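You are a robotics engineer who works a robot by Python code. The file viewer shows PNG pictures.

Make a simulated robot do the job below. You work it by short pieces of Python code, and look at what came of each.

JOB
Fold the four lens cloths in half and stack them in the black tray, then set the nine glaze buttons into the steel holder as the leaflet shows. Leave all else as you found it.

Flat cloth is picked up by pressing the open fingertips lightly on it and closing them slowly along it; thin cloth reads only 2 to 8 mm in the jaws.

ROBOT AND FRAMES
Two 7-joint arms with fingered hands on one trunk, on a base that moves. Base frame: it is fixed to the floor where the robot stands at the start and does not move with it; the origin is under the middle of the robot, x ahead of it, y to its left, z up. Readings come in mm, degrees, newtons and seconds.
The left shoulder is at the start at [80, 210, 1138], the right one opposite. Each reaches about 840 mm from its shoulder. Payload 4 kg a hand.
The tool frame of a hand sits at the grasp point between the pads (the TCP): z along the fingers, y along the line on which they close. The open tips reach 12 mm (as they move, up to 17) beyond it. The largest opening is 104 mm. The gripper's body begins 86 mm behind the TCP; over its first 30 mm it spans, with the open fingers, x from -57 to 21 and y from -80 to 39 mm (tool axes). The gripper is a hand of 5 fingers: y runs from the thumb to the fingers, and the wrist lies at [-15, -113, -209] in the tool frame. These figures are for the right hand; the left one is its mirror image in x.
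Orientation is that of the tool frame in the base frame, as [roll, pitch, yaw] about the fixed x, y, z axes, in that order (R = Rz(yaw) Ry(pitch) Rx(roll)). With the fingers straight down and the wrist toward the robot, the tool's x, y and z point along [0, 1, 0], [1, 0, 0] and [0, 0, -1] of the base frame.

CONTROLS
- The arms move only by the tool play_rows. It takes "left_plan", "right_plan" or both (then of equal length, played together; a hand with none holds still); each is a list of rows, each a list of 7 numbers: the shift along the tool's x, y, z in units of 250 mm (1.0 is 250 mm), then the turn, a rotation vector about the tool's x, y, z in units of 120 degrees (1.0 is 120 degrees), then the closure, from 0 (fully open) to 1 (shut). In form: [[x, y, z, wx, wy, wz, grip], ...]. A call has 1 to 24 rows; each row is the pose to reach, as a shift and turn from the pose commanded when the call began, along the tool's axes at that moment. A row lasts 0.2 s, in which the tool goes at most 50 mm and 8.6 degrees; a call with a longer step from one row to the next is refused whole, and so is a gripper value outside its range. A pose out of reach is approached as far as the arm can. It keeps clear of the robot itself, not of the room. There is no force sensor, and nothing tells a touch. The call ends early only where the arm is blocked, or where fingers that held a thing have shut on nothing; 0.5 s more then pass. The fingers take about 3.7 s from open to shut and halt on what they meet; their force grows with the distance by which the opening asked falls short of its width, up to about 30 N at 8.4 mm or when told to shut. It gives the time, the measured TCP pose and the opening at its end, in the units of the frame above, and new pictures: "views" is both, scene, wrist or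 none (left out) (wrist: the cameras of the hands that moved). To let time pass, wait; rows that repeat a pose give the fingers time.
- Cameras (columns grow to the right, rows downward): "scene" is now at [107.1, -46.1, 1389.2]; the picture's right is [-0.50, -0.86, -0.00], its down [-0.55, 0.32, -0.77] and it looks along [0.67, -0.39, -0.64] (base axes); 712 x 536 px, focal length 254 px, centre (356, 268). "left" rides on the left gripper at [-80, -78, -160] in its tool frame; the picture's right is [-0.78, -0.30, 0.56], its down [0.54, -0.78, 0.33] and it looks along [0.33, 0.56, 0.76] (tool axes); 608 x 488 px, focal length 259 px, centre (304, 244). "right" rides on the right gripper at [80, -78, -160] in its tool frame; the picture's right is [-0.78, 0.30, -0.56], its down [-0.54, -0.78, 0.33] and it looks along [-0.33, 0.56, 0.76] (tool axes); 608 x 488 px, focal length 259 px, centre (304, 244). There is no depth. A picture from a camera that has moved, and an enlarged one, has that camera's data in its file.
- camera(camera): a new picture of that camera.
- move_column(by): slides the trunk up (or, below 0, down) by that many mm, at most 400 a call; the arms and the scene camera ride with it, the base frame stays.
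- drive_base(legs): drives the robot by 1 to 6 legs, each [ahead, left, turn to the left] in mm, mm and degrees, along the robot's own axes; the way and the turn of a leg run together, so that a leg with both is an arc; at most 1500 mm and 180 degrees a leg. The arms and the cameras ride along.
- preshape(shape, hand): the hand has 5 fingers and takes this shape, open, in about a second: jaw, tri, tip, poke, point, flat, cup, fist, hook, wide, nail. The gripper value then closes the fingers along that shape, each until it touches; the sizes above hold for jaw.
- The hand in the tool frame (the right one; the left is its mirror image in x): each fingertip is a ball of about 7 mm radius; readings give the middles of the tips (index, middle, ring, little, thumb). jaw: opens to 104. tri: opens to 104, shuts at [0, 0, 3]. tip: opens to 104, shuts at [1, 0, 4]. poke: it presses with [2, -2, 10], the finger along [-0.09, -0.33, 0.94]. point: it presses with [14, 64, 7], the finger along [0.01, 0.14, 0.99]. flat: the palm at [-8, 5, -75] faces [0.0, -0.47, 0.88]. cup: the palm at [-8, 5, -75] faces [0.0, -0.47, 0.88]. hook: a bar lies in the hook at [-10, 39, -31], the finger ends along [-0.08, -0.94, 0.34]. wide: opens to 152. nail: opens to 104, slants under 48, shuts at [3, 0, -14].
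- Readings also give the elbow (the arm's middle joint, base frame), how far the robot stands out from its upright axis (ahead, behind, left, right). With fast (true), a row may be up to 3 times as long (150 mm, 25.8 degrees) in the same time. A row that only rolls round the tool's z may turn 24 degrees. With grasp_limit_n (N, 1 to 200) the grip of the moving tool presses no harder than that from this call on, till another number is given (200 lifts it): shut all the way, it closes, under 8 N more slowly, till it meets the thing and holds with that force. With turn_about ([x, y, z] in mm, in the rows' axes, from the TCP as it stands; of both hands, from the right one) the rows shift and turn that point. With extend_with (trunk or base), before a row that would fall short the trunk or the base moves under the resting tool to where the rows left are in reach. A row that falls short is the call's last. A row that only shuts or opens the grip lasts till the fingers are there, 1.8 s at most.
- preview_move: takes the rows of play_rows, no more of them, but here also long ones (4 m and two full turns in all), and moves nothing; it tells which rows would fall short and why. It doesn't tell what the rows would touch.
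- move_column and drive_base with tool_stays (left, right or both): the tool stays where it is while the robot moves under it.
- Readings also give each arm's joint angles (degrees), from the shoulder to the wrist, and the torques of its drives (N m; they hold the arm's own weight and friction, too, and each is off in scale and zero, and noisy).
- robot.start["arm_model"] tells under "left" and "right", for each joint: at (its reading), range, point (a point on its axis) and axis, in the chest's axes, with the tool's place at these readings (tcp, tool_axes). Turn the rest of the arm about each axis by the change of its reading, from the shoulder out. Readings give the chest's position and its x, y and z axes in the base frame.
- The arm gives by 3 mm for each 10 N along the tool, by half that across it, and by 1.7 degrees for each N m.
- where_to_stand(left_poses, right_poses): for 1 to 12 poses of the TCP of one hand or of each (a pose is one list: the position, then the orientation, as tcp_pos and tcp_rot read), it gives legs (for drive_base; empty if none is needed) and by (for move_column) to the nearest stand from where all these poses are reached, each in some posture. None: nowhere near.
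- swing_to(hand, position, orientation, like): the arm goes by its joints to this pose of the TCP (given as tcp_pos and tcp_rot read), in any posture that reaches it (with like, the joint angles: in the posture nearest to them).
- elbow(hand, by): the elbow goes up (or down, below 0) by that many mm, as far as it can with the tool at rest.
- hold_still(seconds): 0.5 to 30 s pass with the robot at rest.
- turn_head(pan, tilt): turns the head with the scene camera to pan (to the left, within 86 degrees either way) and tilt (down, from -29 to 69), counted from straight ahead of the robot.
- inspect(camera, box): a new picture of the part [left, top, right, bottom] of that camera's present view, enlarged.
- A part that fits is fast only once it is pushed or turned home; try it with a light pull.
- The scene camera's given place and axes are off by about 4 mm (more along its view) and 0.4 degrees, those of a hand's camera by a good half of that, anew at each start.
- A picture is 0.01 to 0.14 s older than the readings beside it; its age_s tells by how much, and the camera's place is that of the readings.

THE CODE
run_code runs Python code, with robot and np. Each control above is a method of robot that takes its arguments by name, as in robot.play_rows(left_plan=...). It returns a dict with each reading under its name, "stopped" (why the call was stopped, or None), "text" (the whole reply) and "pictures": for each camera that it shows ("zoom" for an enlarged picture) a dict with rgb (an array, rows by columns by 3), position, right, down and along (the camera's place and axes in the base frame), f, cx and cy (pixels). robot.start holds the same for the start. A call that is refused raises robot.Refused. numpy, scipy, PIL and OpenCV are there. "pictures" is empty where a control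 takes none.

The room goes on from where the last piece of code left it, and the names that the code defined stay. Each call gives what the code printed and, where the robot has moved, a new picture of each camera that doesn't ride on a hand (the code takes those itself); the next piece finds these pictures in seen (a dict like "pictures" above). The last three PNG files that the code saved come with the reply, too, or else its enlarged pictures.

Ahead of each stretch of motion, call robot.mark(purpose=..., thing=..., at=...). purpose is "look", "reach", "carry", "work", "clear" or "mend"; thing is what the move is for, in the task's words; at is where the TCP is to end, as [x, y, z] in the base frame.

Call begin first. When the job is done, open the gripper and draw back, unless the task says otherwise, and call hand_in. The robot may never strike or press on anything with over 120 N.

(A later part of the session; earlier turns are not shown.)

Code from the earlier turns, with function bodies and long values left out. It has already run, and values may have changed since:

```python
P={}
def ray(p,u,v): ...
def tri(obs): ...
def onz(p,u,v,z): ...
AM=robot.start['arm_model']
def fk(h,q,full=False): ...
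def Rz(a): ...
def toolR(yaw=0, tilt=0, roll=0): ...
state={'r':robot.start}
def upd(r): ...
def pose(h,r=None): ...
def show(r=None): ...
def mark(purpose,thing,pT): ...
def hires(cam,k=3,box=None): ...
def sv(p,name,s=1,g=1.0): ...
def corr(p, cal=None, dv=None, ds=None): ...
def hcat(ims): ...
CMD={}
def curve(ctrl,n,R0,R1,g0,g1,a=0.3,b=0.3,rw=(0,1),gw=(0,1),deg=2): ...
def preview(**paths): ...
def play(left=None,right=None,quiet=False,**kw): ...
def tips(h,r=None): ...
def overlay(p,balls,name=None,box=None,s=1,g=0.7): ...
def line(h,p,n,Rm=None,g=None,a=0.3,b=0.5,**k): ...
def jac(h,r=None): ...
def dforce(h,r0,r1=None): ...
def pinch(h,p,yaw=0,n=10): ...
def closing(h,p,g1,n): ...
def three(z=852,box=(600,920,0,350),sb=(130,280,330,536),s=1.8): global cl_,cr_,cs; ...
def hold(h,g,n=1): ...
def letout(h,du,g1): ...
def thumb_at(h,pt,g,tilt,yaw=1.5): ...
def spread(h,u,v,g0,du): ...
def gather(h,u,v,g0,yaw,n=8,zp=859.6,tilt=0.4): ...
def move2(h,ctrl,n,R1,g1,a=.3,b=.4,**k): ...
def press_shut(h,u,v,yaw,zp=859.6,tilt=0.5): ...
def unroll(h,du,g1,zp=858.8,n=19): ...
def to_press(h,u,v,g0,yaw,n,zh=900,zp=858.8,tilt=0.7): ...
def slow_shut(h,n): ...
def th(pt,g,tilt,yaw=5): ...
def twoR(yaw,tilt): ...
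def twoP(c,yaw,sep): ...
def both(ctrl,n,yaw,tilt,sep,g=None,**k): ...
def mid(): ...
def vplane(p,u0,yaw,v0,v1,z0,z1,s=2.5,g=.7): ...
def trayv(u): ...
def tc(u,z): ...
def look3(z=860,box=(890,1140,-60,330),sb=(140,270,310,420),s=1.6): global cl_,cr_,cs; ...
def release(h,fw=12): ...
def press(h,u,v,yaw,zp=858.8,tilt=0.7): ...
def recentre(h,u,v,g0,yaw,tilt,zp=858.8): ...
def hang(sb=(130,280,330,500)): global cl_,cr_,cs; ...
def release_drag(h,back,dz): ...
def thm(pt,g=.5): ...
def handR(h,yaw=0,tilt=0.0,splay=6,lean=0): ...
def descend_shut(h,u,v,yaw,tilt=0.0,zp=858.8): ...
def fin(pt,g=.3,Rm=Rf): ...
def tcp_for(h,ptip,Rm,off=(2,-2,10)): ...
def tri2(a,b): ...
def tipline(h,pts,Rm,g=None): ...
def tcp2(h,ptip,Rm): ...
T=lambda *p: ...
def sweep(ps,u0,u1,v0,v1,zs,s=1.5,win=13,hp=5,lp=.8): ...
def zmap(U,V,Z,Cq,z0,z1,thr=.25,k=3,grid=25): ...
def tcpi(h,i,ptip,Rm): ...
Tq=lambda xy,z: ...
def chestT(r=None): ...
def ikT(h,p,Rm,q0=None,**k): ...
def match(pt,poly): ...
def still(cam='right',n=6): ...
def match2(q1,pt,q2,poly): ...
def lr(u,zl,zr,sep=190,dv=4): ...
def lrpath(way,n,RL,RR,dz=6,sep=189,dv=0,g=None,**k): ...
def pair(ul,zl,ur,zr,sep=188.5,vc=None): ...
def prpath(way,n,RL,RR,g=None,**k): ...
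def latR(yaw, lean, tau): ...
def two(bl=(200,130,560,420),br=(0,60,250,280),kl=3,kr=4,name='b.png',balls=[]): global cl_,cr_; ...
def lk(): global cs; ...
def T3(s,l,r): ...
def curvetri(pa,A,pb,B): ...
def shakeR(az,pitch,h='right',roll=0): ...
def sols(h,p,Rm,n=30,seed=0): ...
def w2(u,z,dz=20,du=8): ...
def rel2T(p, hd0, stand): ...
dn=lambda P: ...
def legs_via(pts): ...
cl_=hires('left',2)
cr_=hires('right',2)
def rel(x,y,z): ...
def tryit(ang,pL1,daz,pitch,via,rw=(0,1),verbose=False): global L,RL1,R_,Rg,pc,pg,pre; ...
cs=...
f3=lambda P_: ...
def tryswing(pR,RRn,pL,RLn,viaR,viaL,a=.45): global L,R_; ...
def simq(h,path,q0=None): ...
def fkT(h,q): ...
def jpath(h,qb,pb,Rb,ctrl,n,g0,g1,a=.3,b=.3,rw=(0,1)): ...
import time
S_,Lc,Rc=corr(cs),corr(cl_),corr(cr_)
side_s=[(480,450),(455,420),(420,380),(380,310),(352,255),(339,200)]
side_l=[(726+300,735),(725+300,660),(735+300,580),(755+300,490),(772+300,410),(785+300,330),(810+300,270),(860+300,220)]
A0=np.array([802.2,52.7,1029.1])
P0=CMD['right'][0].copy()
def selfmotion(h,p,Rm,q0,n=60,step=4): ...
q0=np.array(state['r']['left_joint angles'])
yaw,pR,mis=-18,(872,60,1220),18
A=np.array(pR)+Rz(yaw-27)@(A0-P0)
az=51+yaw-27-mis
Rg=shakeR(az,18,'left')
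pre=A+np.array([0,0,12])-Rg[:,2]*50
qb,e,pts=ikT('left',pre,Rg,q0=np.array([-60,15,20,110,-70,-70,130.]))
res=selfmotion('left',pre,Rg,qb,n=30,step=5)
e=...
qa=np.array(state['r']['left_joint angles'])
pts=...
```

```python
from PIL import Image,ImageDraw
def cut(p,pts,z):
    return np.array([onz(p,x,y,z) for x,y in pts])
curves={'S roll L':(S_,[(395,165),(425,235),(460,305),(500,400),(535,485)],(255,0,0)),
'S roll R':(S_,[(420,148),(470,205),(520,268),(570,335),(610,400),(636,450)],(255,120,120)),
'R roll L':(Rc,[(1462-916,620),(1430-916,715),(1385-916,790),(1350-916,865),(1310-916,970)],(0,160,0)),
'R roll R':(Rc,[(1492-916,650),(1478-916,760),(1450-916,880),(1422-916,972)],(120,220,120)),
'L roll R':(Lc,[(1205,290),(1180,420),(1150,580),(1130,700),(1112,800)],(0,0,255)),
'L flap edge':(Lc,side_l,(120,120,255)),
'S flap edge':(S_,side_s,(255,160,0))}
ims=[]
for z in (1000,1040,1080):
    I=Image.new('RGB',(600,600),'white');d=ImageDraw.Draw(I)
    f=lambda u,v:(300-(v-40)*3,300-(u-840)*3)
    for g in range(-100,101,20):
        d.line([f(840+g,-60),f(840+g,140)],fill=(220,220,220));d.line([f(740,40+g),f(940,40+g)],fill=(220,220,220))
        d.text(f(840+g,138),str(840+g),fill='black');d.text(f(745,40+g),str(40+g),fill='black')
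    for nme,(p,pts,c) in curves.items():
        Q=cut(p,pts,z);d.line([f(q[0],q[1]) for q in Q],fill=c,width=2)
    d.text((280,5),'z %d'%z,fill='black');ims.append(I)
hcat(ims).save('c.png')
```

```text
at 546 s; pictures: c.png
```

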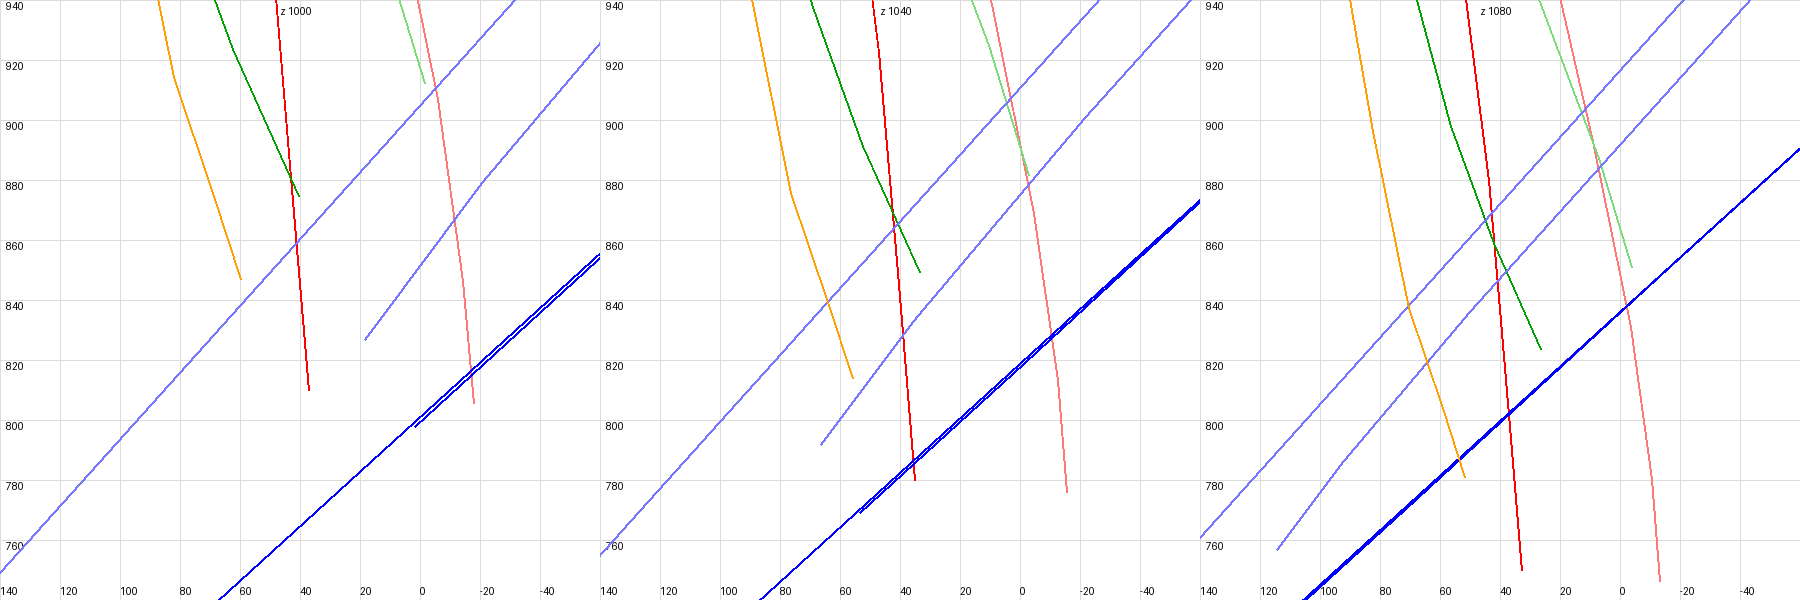

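```python
yaw,pR,mis=-18,(872,60,1220),27
A=np.array(pR)+Rz(yaw-27)@(A0-P0);az=51+yaw-27-mis
Rg=shakeR(az,15,'left');pre=A+np.array([0,3,12])-Rg[:,2]*42
print(np.round(A),az,np.round(pre))
qb,e,pts=ikT('left',pre,Rg,q0=np.array([-68,8,18,113,-73,-80,136.]));print(np.round(qb),e,np.round(pts[3]))
L=jpath('left',qb,pre,Rg,[(775,190,1052)],24,.62,.7,.3,.4,rw=(0,.95))
R_=curve([P0,pR],20,CMD['right'][1],toolR(yaw,45,15),1,1,.4,.5);R_+=[R_[-1]]*4
preview(left=L,right=R_)
for i,a in enumerate(simq('left',L)):
    if i%4==3: print(np.round(L[i][0]),np.round(a[0]),np.round(a[2][3]),np.round(a[2][5]))
```

```text
[ 834.  116. 1029.] -21 [ 797.  133. 1052.]
[-67.  -2.  19. 118. -65. -72. 138.] 0.004043133932272675 [382. 287. 941.]
{'left': array([5.4, 4.2]), 'right': array([1.4, 2.7])} every row is in reach
left fingertips at the last pose, as now bent (base frame): [[811.0, -155.0, 1057.0], [808.0, -152.0, 1041.0], [803.0, -145.0, 1025.0], [793.0, -133.0, 1014.0], [772.0, -193.0, 1052.0]]
right fingertips at the last pose, as now bent (base frame): [[842.0, -262.0, 1221.0], [832.0, -278.0, 1216.0], [819.0, -289.0, 1214.0], [805.0, -301.0, 1222.0], [833.0, -268.0, 1220.0]]
[ 807.  215. 1067.] [-61.  21.  80. 127.  25. -77.  14.] [436. 166. 958.] [ 609.  311. 1157.]
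[ 796.  200. 1060.] [-67.  28.  75. 131.   0. -84.  29.] [441. 133. 973.] [ 605.  268. 1185.]
[ 790.  180. 1056.] [-84.  29.  76. 132. -25. -78.  50.] [400. 120. 976.] [ 594.  208. 1189.]
[ 790.  158. 1053.] [-107.   26.   83.  128.  -47.  -66.   81.] [348. 145. 969.] [ 578.  148. 1163.]
[ 794.  141. 1052.] [-107.   -1.   62.  121.  -59.  -75.  127.] [386. 280. 940.] [ 565.  111. 1112.]
[ 797.  133. 1052.] [-107.   -3.   58.  118.  -64.  -74.  139.] [391. 296. 941.] [ 564.  101. 1092.]
at 546 s; pictures: scene
```

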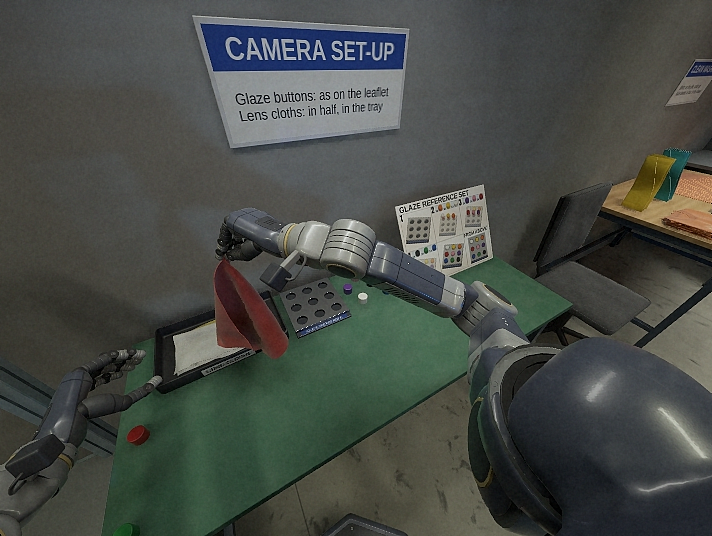

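```python
mark('reach','red lens cloth: second corner',pre)
play(left=L,right=R_)
time.sleep(3)
hang((130,230,330,450))
```

```text
t 551.6 stopped None base [324.3  50.    2.3] chest z 1240.2
left [ 796.2  132.7 1052.4] rot [-65.1 -44.9  58.6] gap 30.4 elbow [388.6 294.6 941. ] q [-103.5, -3.3, 54.3, 118.4, -64.6, -74.2, 138.7]
    tips [[-6.6, 21.9, 4.2], [11.0, 21.6, 4.1], [27.7, 22.9, 0.0], [42.5, 25.7, -12.4], [0.4, -22.2, 3.3]] tq [0.25, 1.76, 0.13, 7.42, -1.31, 0.79, 0.0]
right [ 871.8   61.2 1219.7] rot [  7.3 -46.6 -10.9] gap 0.0 elbow [ 696.  -196.6 1138. ] q [6.5, 71.7, -66.6, 109.2, -11.7, -105.6, 74.1]
    tips [[8.4, 3.4, 4.1], [-11.6, 4.1, 7.2], [-27.3, -1.9, 0.4], [-43.0, 2.1, -12.5], [-2.2, 1.6, -0.4]] tq [0.14, 9.87, 2.91, 1.29, -1.0, 0.52, -0.1]
left err [-0.4 -0.4  0.4] [0.  0.1 0.2]
right err [-0.2  1.2 -0.3] [ 0.1 -0.1  0.3]
at 553 s; pictures: scene, a.png, b.png
```

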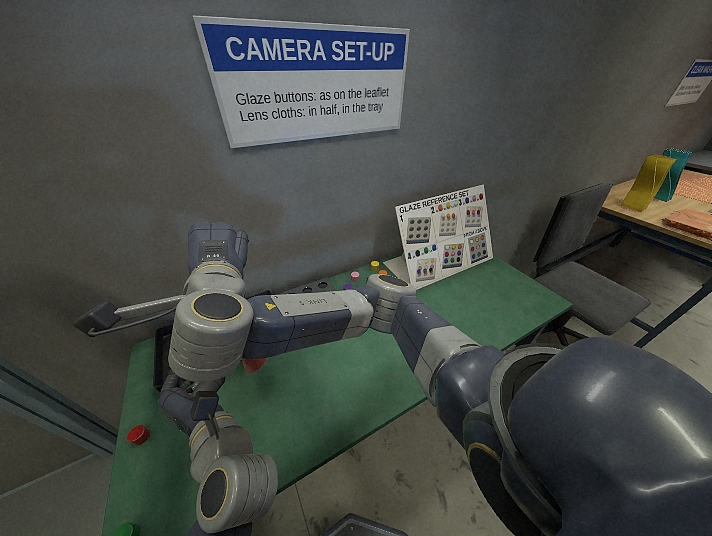

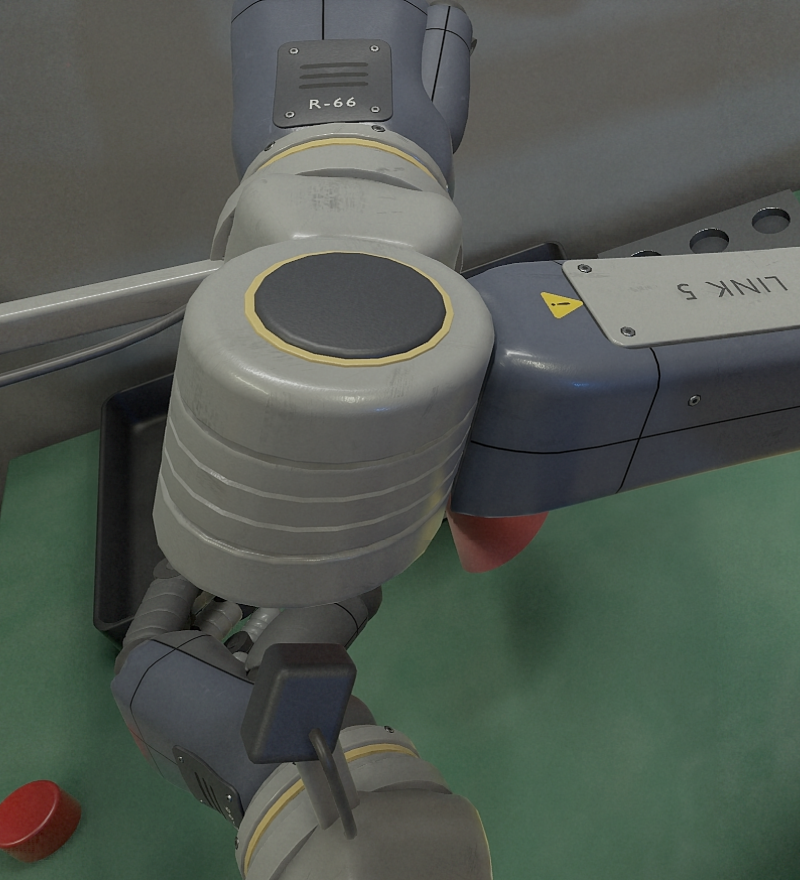

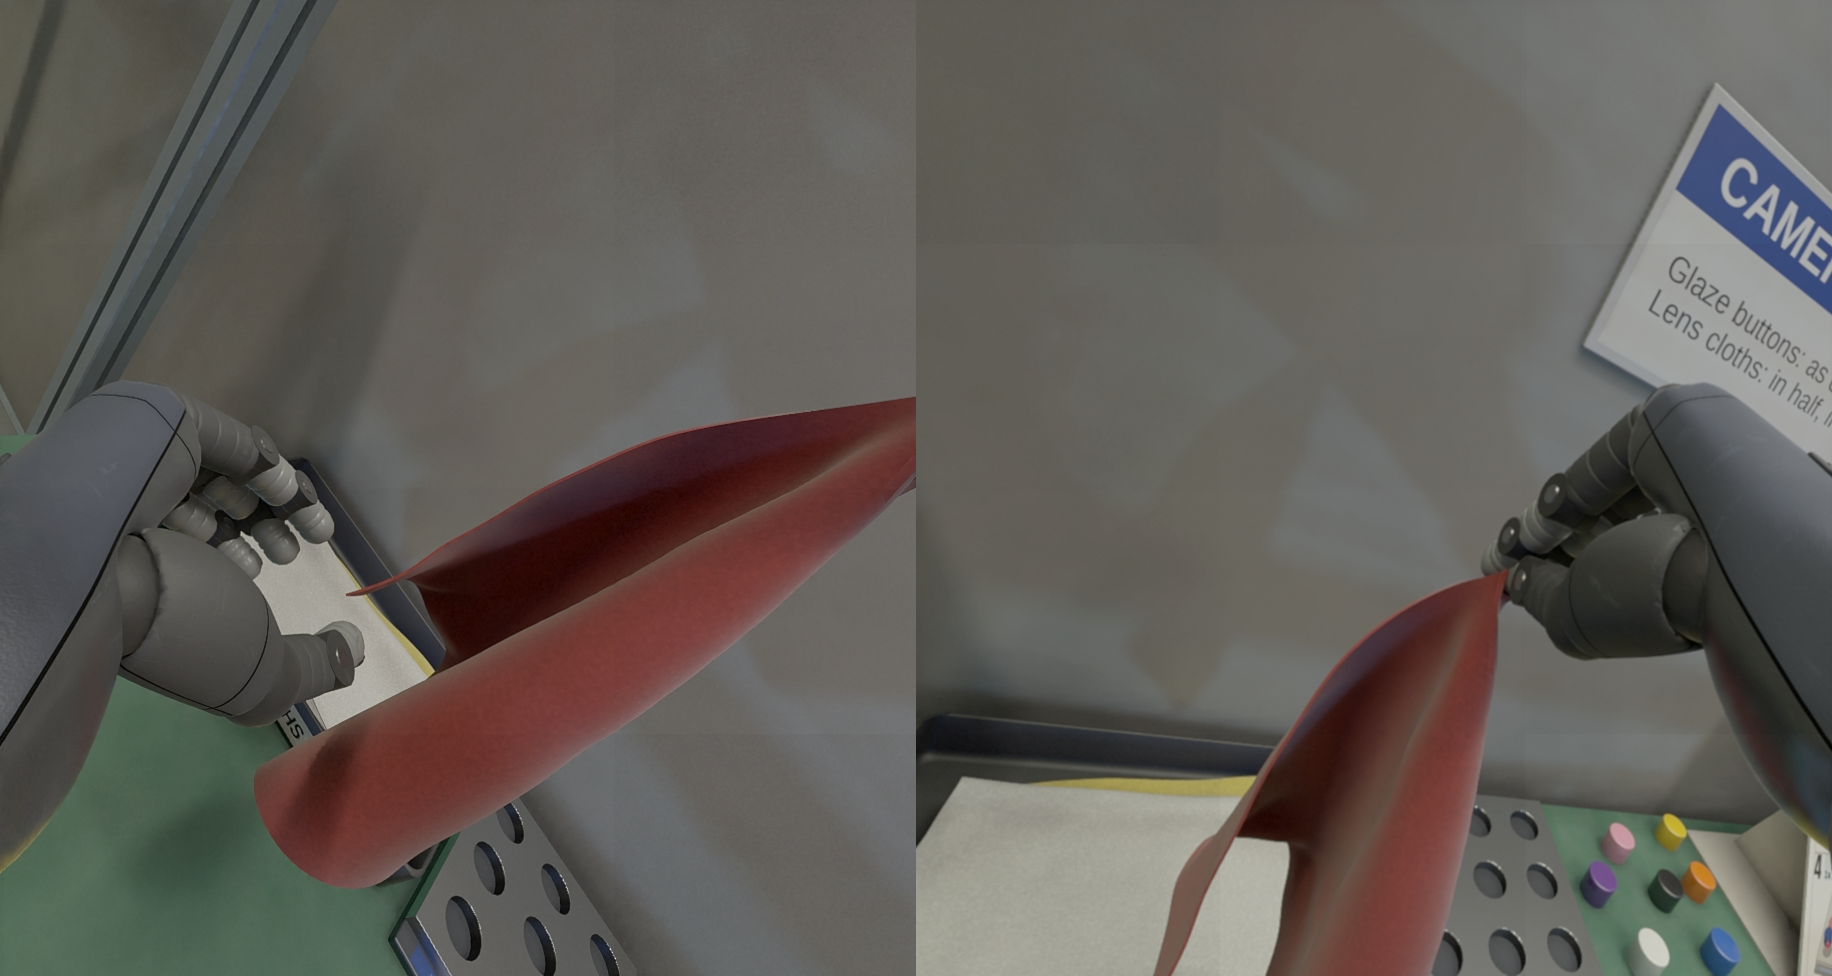

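```python
P['r6']=hires('right',4,(340,380,608,488))
Lc,Rc=corr(cl_),corr(cr_)
o,d=ray(Lc,647,594);print(o,d)
o=np.array(o);t=(A-o)@d;print('closest to predicted',o+t*d,A)
edge_r=[(1170-916,972),(1200-916,905),(1238-916,833),(1270-916,765),(1310-916,700),(1360-916,640),(1420-916,597)]
edge_l=[(647,594),(700,577),(740,548),(800,513),(850,483),(920,452),(990,430),(1080,415),(1160,404)]
for x in curvetri(Rc,edge_r,Lc,edge_l): print('side',np.round(x[0]),np.round(x[1],1))
print(tri([(Rc,1238-916,836),(Lc,712,578)]))
print([np.round(np.array((872,61,1220))+Rz(-45)@(np.array(p)-P0)) for p in [(802,53,1029),(810,55,1044),(816,61,1066),(822,68,1095),(833,72,1137),(843,74,1165)]])
```

```text
[ 645.9  108.8 1170.1] [ 0.8  0.1 -0.6]
closest to predicted [ 835.4  128.1 1032.1] [ 834.5  115.5 1029.1]
side [ 849.  121. 1051.] [0.1 0.1]
side [ 852.  121. 1079.] [0.1 0.1]
side [ 857.  118. 1107.] [0.1 0.1]
side [ 865.  116. 1128.] [0.1 0.1]
side [ 873.  111. 1151.] [0.1 0.1]
side [ 882.  101. 1174.] [0. 0.]
side [ 881.   88. 1198.] [0.1 0.1]
(array([ 919.4,  112.3, 1021.3]), [9.7, 9.7])
[array([ 835.,  117., 1029.]), array([ 842.,  113., 1044.]), array([ 850.,  113., 1066.]), array([ 859.,  113., 1095.]), array([ 870.,  108., 1137.]), array([ 878.,  103., 1165.])]
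at 553 s; pictures: 3720_zoom.png, 3721_zoom.png
```

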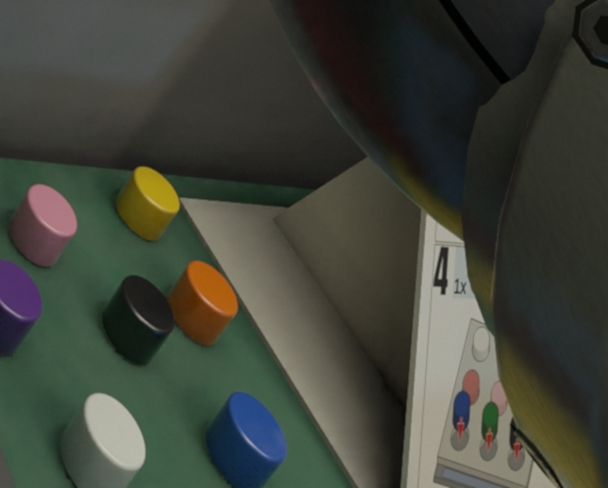

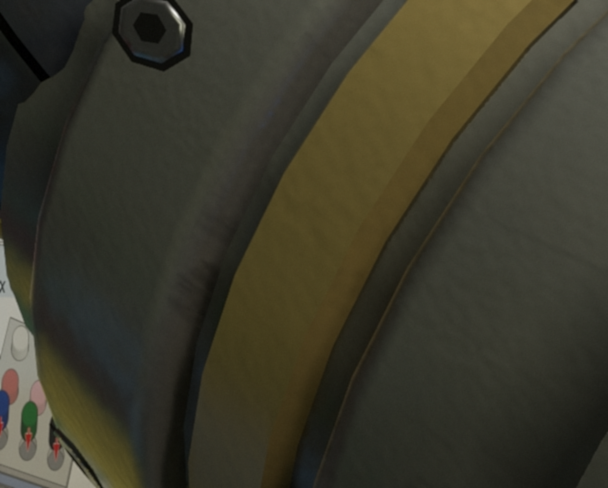

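```python
pg=np.array([855,129,1042.])
L=curve([CMD['left'][0],pg],9,CMD['left'][1],shakeR(-17,14,'left'),.7,.76,.3,.5)
preview(left=L)
mark('reach','red lens cloth: second corner',pg)
play(left=L)
cl_=hires('left',5,(270,220,430,380));cr_=hires('right',3,(60,340,260,488))
hcat([overlay(cl_,[],g=.8),overlay(cr_,[],g=.8)]).save('b.png')
```

```text
{'left': array([8.9, 0.5])} every row is in reach
left fingertips at the last pose, as now bent (base frame): [[860.0, -182.0, 1047.0], [857.0, -180.0, 1031.0], [851.0, -174.0, 1015.0], [840.0, -163.0, 1004.0], [830.0, -216.0, 1042.0]]
t 554.8 stopped None base [324.3  50.    2.3] chest z 1240.2
left [ 854.3  128.9 1042.4] rot [-64.9 -48.   61.2] gap 25.1 elbow [390.7 219.  943. ] q [-84.1, 10.6, 47.4, 106.1, -70.7, -61.5, 137.5]
    tips [[-5.5, 19.2, 4.2], [11.5, 18.8, 4.0], [27.7, 19.7, -0.2], [43.2, 22.0, -11.4], [-0.1, -22.1, 2.5]] tq [0.39, 6.08, -0.85, 8.11, -1.14, 0.85, 0.05]
right [ 872.2   61.  1220.1] rot [  7.3 -46.6 -10.9] gap 0.0 elbow [ 696.9 -196.2 1139. ] q [6.4, 71.8, -66.5, 109.1, -11.7, -105.6, 74.1]
    tips [[8.4, 3.4, 4.1], [-11.6, 4.1, 7.2], [-27.3, -1.9, 0.4], [-43.0, 2.1, -12.5], [-2.2, 1.6, -0.4]] tq [-0.38, 9.54, 2.67, 1.58, -0.95, 0.52, -0.11]
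left err [-0.7 -0.1  0.4] [ 0.1 -0.1 -0.1]
at 555 s; pictures: scene, b.png
```

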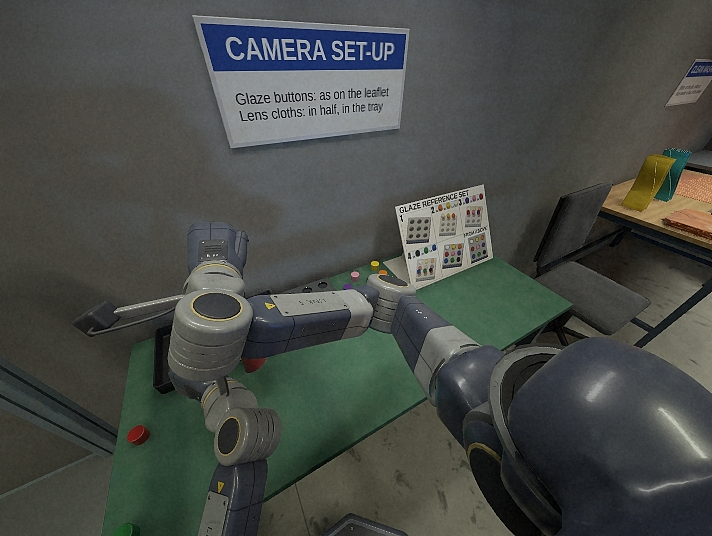

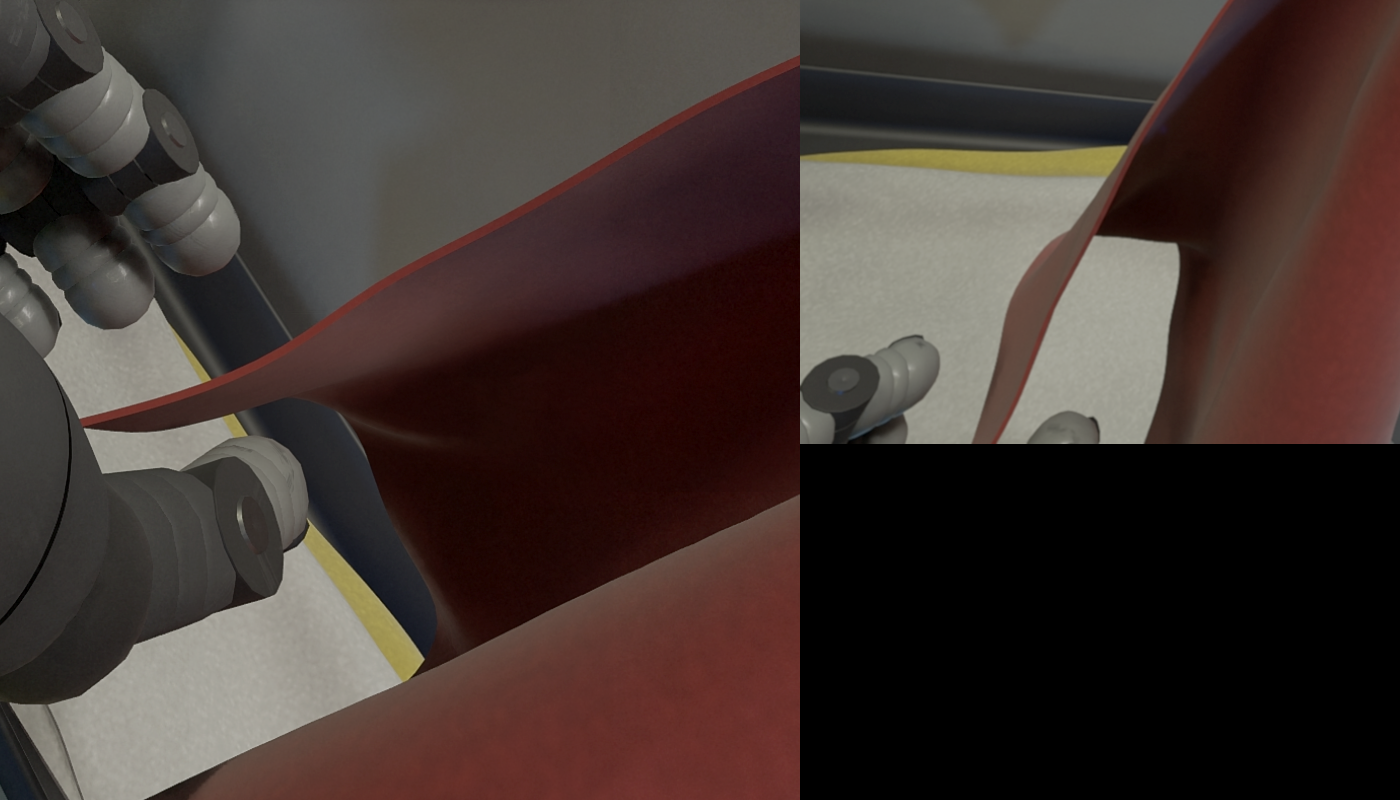

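```python
Lc,Rc=corr(cl_),corr(cr_);p,Rm=pose('left')
for x in curvetri(Rc,[(197,440),(215,400),(232,365),(260,297),(295,235)],Lc,[(20,425),(80,420),(160,403),(240,375),(330,320),(400,275),(560,185),(800,62)]): print(np.round(x[0]),np.round(Rm.T@(x[0]-p),1),np.round(x[1],1))
for x in curvetri(Rc,[(176,440),(190,385),(200,330),(215,285)],Lc,[(80,427),(130,432),(200,422),(250,408),(290,398),(340,408)]): print('low',np.round(x[0]),np.round(Rm.T@(x[0]-p),1),np.round(x[1],1))
print(Rm.T@(np.array([838,128,1030.])-p))
```

```text
[ 847.  122. 1055.] [-11.1  -8.3  -7.5] [0. 0.]
[ 850.  122. 1064.] [-20.5  -8.   -7.2] [0. 0.]
[ 851.  121. 1073.] [-29.6  -8.   -8. ] [0. 0.]
[ 857.  121. 1087.] [-44.1  -6.9  -5.8] [0.1 0.1]
[ 860.  119. 1102.] [-60.1  -7.8  -6.4] [0.1 0.1]
low [ 863.  124. 1029.] [10.3 -2.3 12.4] [0. 0.]
low [ 878.  124. 1025.] [10.9  2.2 27.2] [0.1 0.1]
low [ 896.  125. 1019.] [13.1  8.4 45.9] [0. 0.]
low [ 913.  124. 1014.] [13.5 12.5 62.1] [0.1 0.1]
[ 15.7  -5.7 -11.9]
at 555 s; pictures: none, as the robot has not moved
```

```python
p,Rm=CMD['left'];pg2=p+Rm@np.array([-5,-4,5.])
L=curve([p,pg2],3,Rm,Rm,.76,.84,.3,.3)+[(pg2,Rm,1),(pg2,Rm,1)]
mark('reach','red lens cloth: pinch the second corner',pg2)
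play(left=L)
cl_=hires('left',5,(270,220,430,380));cr_=hires('right',3,(60,340,260,488))
hcat([overlay(cl_,[],g=.8),overlay(cr_,[],g=.8)]).save('b.png')
```

```text
t 558.2 stopped None base [324.3  50.    2.3] chest z 1240.2
left [ 859.   123.7 1046. ] rot [-64.9 -48.1  61.2] gap 0.0 elbow [392.9 208.  945. ] q [-83.2, 12.7, 47.2, 105.1, -71.4, -60.6, 136.4]
    tips [[-6.9, 6.3, 5.0], [11.3, -3.3, 2.2], [27.8, 0.1, 0.0], [42.1, 2.2, -12.0], [0.2, -0.5, 3.2]] tq [0.34, 6.94, -0.92, 8.2, -0.99, 0.7, -0.01]
right [ 872.2   61.1 1219.9] rot [  7.3 -46.6 -10.9] gap 0.0 elbow [ 696.9 -196.2 1139. ] q [6.5, 71.7, -66.5, 109.1, -11.7, -105.6, 74.1]
    tips [[8.4, 3.4, 4.1], [-11.6, 4.1, 7.2], [-27.3, -1.9, 0.4], [-43.0, 2.1, -12.5], [-2.2, 1.6, -0.4]] tq [0.01, 9.84, 2.86, 1.32, -0.98, 0.52, -0.13]
left err [-0.6  0.3  0.4] [ 0.2 -0.2 -0.1]
at 559 s; pictures: scene, b.png
```

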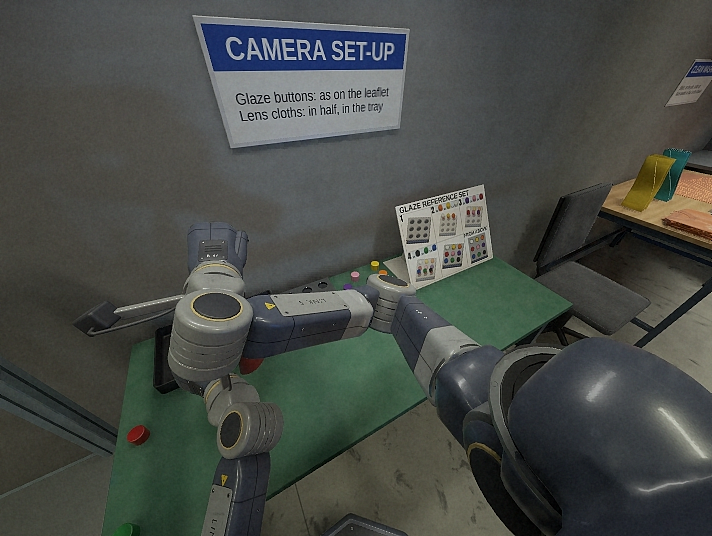

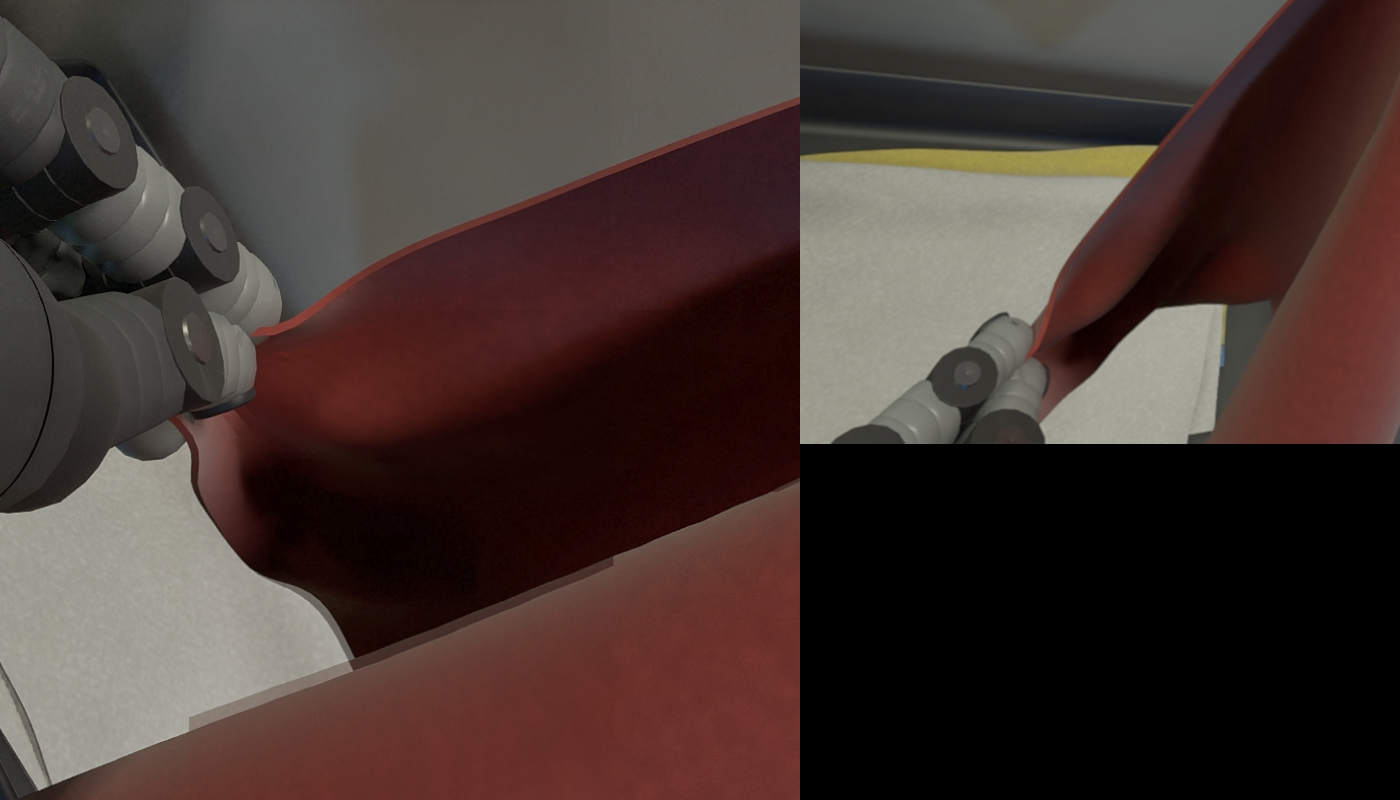

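```python
SEP=188
pL,pRr=pair(868,1125,876,1125,SEP);RL,RR=toolR(-5,34,0),toolR(8,34,0)
ql,e,pts=ikT('left',pL,RL,q0=np.array([-50,15,20,100,-10,-55,80.]));print(np.round(ql),e,np.round(pts[3]))
qr,e,pts=ikT('right',pRr,RR,q0=np.array([20,50,-55,105,0,-80,70.]));print(np.round(qr),e,np.round(pts[3]))
L=jpath('left',ql,pL,RL,[(862,190,1068)],22,1,1,.3,.4)
R_=jpath('right',qr,pRr,RR,[(875,48,1190)],22,1,1,.3,.4)
preview(left=L,right=R_)
print([round(np.linalg.norm(x[0]-y[0])) for x,y in zip(L,R_)])
camL=np.array([-80,-78,-160]);camR=np.array([80,-78,-160])
print([round(np.linalg.norm(x[0]+x[1]@camL-y[0]-y[1]@camR)) for x,y in zip(L,R_)])
for i,(a,b) in enumerate(zip(simq('left',L),simq('right',R_))):
    if i%4==1: print(i+1,np.round(L[i][0]),np.round(a[0]),np.round(a[2][3]),np.round(a[2][5]),'|',np.round(R_[i][0]),np.round(b[0]),np.round(b[2][5]))
```

```text
[-15.  29.  12. 121.   1. -79.  -7.] 0.02132231739422273 [524. 231. 968.]
[ 23.  56. -66. 114.   0. -85.  53.] 0.0026049238181321305 [ 640. -257. 1066.]
{'left': array([7.6, 6.4]), 'right': array([5.8, 1.4])} every row is in reach
left fingertips at the last pose, as now bent (base frame): [[892.0, -124.0, 1125.0], [892.0, -104.0, 1121.0], [901.0, -90.0, 1125.0], [902.0, -75.0, 1137.0], [889.0, -116.0, 1123.0]]
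right fingertips at the last pose, as now bent (base frame): [[833.0, -285.0, 1123.0], [831.0, -304.0, 1122.0], [820.0, -318.0, 1124.0], [812.0, -333.0, 1136.0], [828.0, -294.0, 1126.0]]
[185, 183, 181, 178, 175, 173, 170, 169, 168, 167, 167, 167, 168, 170, 172, 175, 178, 181, 183, 186, 187, 188]
[137, 129, 119, 107, 95, 82, 71, 62, 54, 48, 44, 41, 40, 41, 42, 45, 48, 51, 55, 59, 62, 64]
2 [ 860.  128. 1047.] [-82.  15.  48. 106. -69. -61. 129.] [397. 199. 946.] [ 631.   80. 1094.] | [ 872.   59. 1216.] [   8.   71.  -66.  109.  -11. -105.   73.] [ 642.   60. 1279.]
6 [ 861.  151. 1057.] [-75.  21.  48. 112. -56. -65.  97.] [413. 170. 955.] [ 641.  112. 1142.] | [ 874.   53. 1198.] [  11.   70.  -67.  111.   -7. -102.   70.] [ 647.   46. 1273.]
10 [ 863.  177. 1073.] [-64.  27.  46. 117. -40. -70.  61.] [446. 149. 966.] [ 652.  160. 1185.] | [ 875.   46. 1176.] [ 15.  68. -68. 112.  -4. -98.  67.] [ 653.   30. 1263.]
14 [ 865.  199. 1094.] [-51.  31.  43. 120. -25. -75.  28.] [485. 147. 976.] [ 659.  207. 1214.] | [ 875.   41. 1154.] [ 19.  65. -69. 113.  -0. -93.  64.] [ 660.   14. 1252.]
18 [ 867.  216. 1114.] [-40.  33.  38. 121. -10. -78.  -2.] [514. 162. 981.] [ 660.  242. 1231.] | [ 876.   36. 1134.] [ 23.  63. -71. 114.   2. -88.  61.] [ 666.   -2. 1241.]
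22 [ 868.  222. 1125.] [-34.  33.  35. 121.  -3. -79. -18.] [522. 175. 980.] [ 659.  255. 1235.] | [ 876.   34. 1125.] [ 25.  62. -72. 114.   4. -85.  60.] [ 669.  -10. 1235.]
at 559 s; pictures: scene
```

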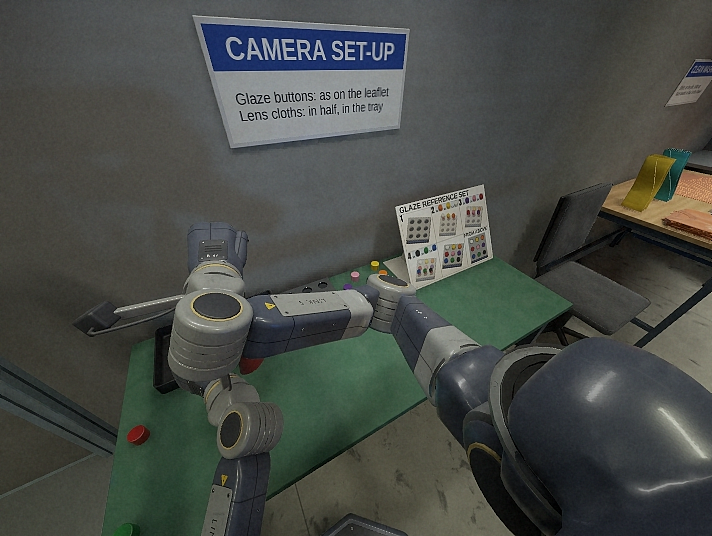

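```python
RL,RR=toolR(-6,34,0),toolR(10,34,0)
ql,e,pts=ikT('left',pL,RL,q0=ql);qr,e,pts=ikT('right',pRr,RR,q0=qr)
L=jpath('left',ql,pL,RL,[(862,195,1062)],24,1,1,.35,.4,rw=(0,1))
R_=jpath('right',qr,pRr,RR,[(875,42,1200)],24,1,1,.35,.4,rw=(0,.55))
preview(left=L,right=R_)
print([round(np.linalg.norm(x[0]-y[0])) for x,y in zip(L,R_)])
print([round(np.linalg.norm(x[0]+x[1]@camL-y[0]-y[1]@camR)) for x,y in zip(L,R_)])
```

```text
{'left': array([7.2, 6. ]), 'right': array([5.5, 2.5])} every row is in reach
left fingertips at the last pose, as now bent (base frame): [[892.0, -124.0, 1125.0], [893.0, -104.0, 1121.0], [901.0, -90.0, 1125.0], [903.0, -75.0, 1137.0], [889.0, -116.0, 1123.0]]
right fingertips at the last pose, as now bent (base frame): [[833.0, -285.0, 1123.0], [831.0, -304.0, 1122.0], [821.0, -318.0, 1124.0], [813.0, -333.0, 1136.0], [828.0, -294.0, 1126.0]]
[186, 185, 184, 183, 181, 180, 178, 177, 176, 175, 175, 174, 174, 175, 175, 177, 178, 180, 182, 183, 185, 186, 187, 188]
[137, 131, 123, 114, 104, 94, 85, 77, 71, 68, 66, 65, 65, 64, 63, 63, 63, 64, 65, 66, 68, 70, 71, 72]
at 559 s; pictures: scene
```

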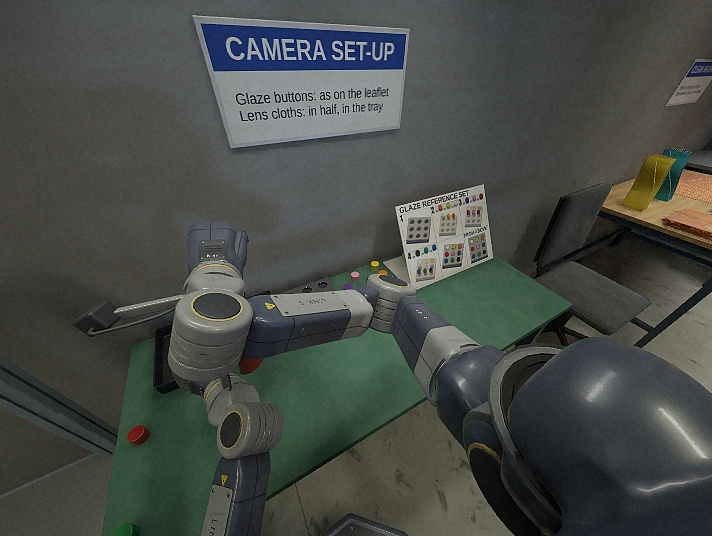

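```python
mark('work','red lens cloth: spread it between both hands',pL)
play(left=L,right=R_)
time.sleep(2)
hang((130,280,330,500))
```

```text
t 564.0 stopped None base [324.3  50.    2.3] chest z 1240.9
left [ 867.4  222.3 1125.7] rot [ -1.9 -33.7  -5.6] gap 0.0 elbow [522.9 173.6 982. ] q [-33.4, 33.4, 35.4, 121.8, -1.2, -79.9, -18.9]
    tips [[-8.6, 6.2, 4.7], [11.4, -4.3, 2.0], [27.8, 0.1, 0.0], [42.1, 2.2, -12.0], [0.6, 1.2, 2.0]] tq [0.28, 11.45, -1.59, 4.81, 0.58, 1.26, 0.06]
right [ 876.7   34.9 1125.2] rot [  2.8 -33.9   9.9] gap 0.0 elbow [ 644.4 -275.2 1086. ] q [25.5, 60.1, -69.9, 115.0, 4.1, -83.2, 56.3]
    tips [[7.4, 2.3, 3.9], [-11.6, 4.1, 7.2], [-27.3, -1.9, 0.4], [-43.0, 2.1, -12.5], [-1.3, 2.0, -0.5]] tq [-0.27, 8.38, 2.85, 2.27, -0.89, 0.6, -0.14]
left err [-0.6  0.3  0.7] [-0.2  0.3  0.2]
right err [0.7 0.8 0.2] [-0.2 -0.   0.1]
at 566 s; pictures: scene, a.png, b.png
```

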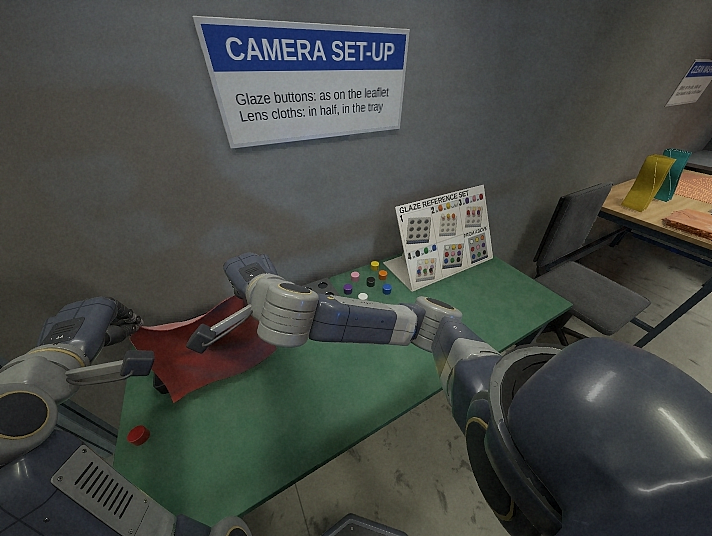

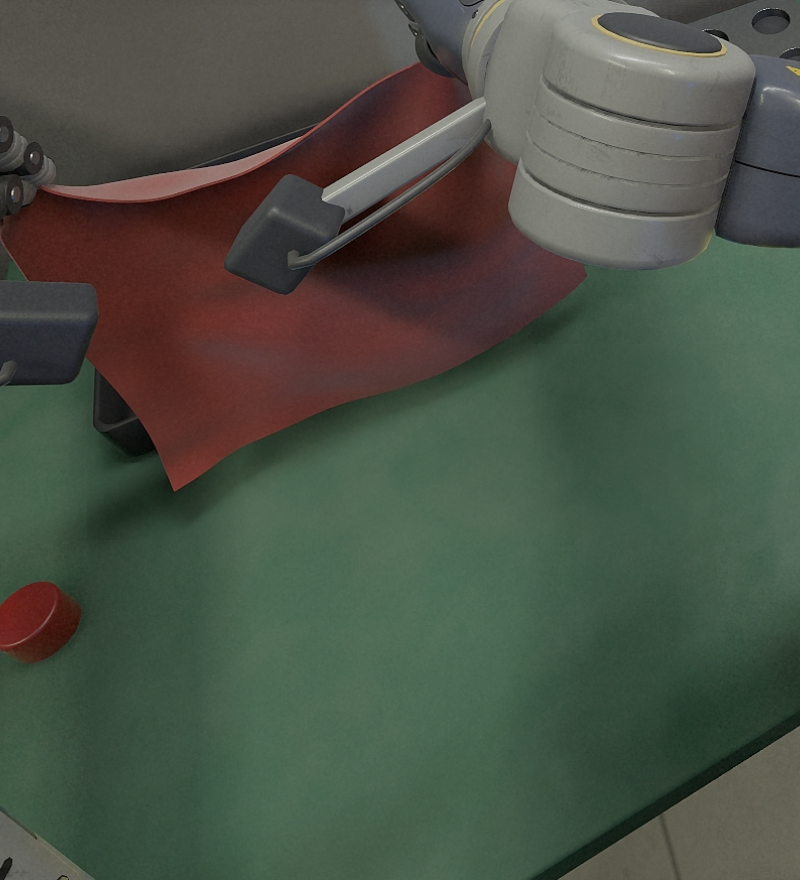

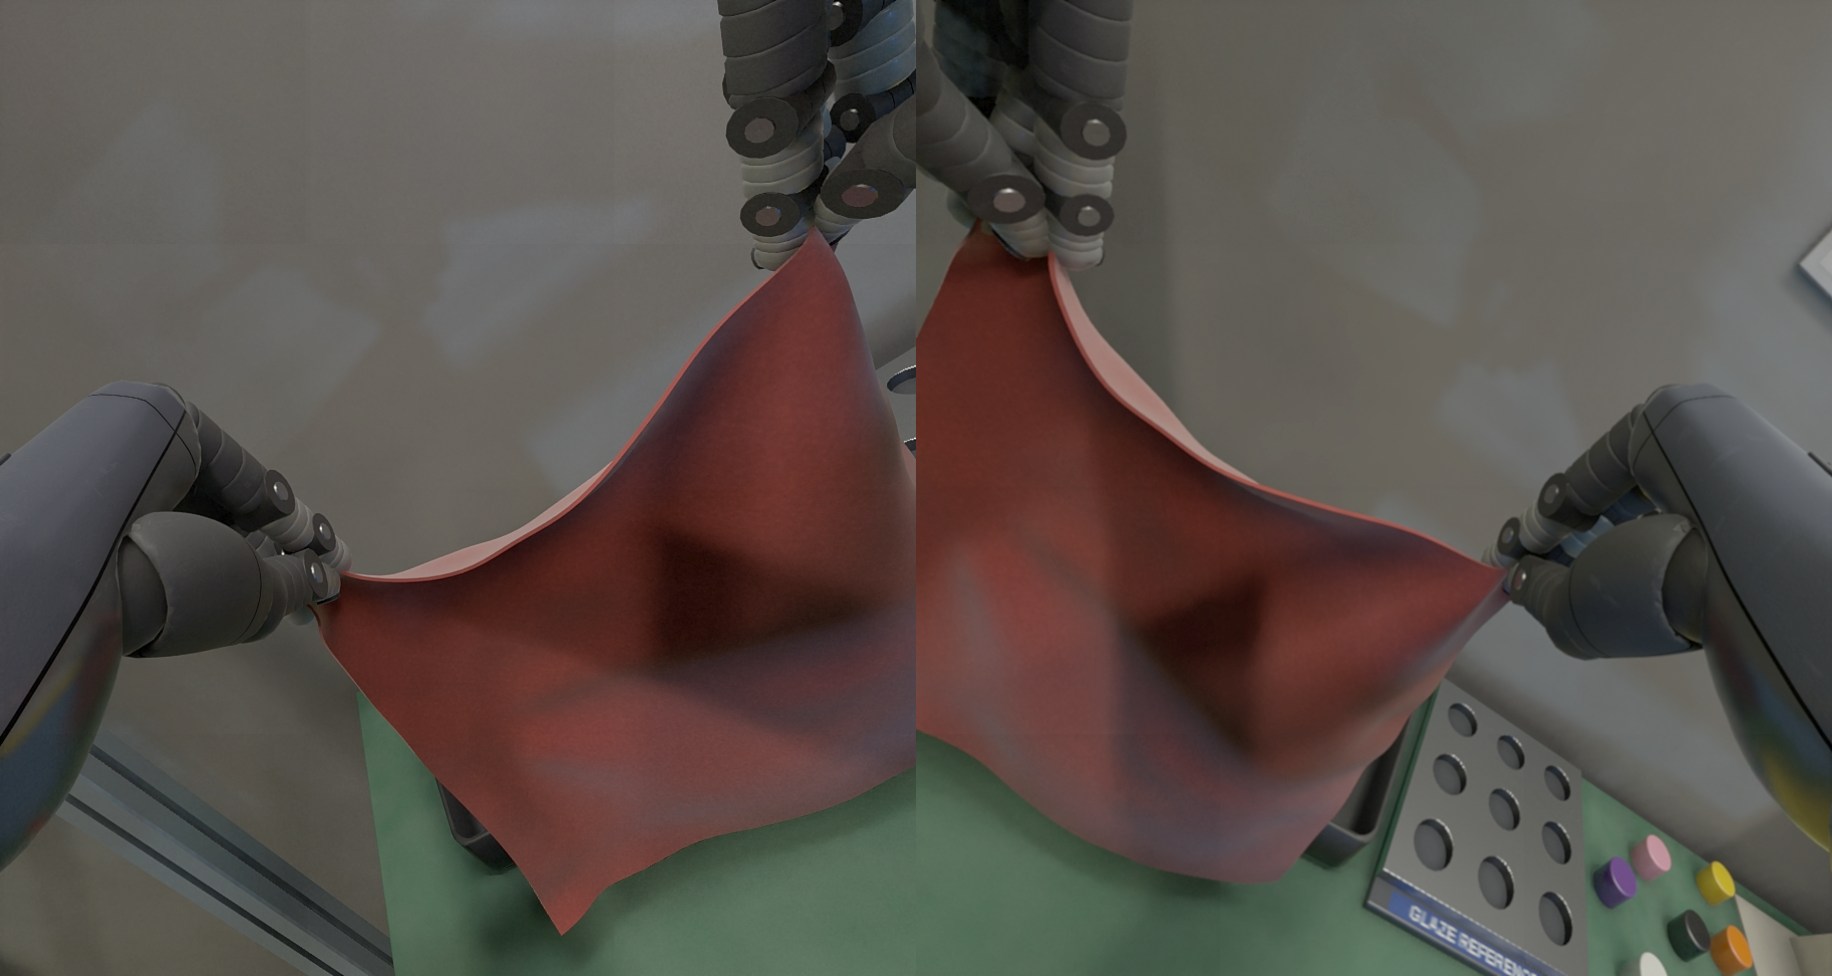

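```python
S_,Lc,Rc=corr(cs),corr(cl_),corr(cr_);P['r7']=hires('right',4,(200,320,480,488))
print('BL',tri([(S_,175,491),(Lc,862,935)]));print('BR',tri([(S_,586,277),(Rc,1281-916,880)]))
top_l=[(645,572),(700,579),(760,573),(830,536),(890,487),(940,432),(990,362),(1040,305),(1112,230)]
top_r=[(1052-916,255),(1062-916,310),(1085-916,360),(1125-916,405),(1190-916,452),(1260-916,486),(1340-916,512),(1420-916,535),(1505-916,570)]
pts=[x[0] for x in curvetri(Lc,top_l,Rc,top_r)];print(np.round(pts));print('len',np.sum(np.linalg.norm(np.diff(pts,axis=0),axis=1)))
print('mid bottom',curvetri(Lc,[(1000,843),(1100,817),(1200,776)],S_,[(175,491),(240,450),(340,406),(420,381),(500,342),(586,277)]))
print('side R',[np.round(x[0]) for x in curvetri(Rc,[(1490-916,612),(1440-916,680),(1405-916,735),(1360-916,775),(1320-916,830)],S_,[(445,65),(470,120),(520,200),(586,277)])])
print(trayv(870),trayv(1000));sv(P['r7'],'a.png')
```

```text
BL (array([848.3, 248.9, 900.3]), [0.1, 0.1])
BR (array([880.1,  11.6, 895.2]), [1.3, 1.3])
[[ 533.  102. 1316.]
 [  20.   -7. 1677.]
 [ 874.  180. 1092.]
 [ 828.  154. 1125.]
 [ 798.  141. 1149.]
 [ 779.  136. 1167.]
 [ 767.  131. 1178.]
 [ 761.  128. 1184.]
 [ 866.   44. 1131.]]
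len 1987.374071204919
mid bottom [(array([868.9, 170.5, 883.5]), [0.3, 0.3]), (array([860.1, 127.2, 889. ]), [0.2, 0.2]), (array([858.1,  84.9, 893.5]), [0.2, 0.2])]
side R [array([ 850.,   41., 1125.]), array([ 844.,   39., 1096.]), array([ 840.,   36., 1072.]), array([ 851.,   33., 1030.]), array([860.,  24., 977.])]
127.94 133.4
at 566 s; pictures: a.png
```

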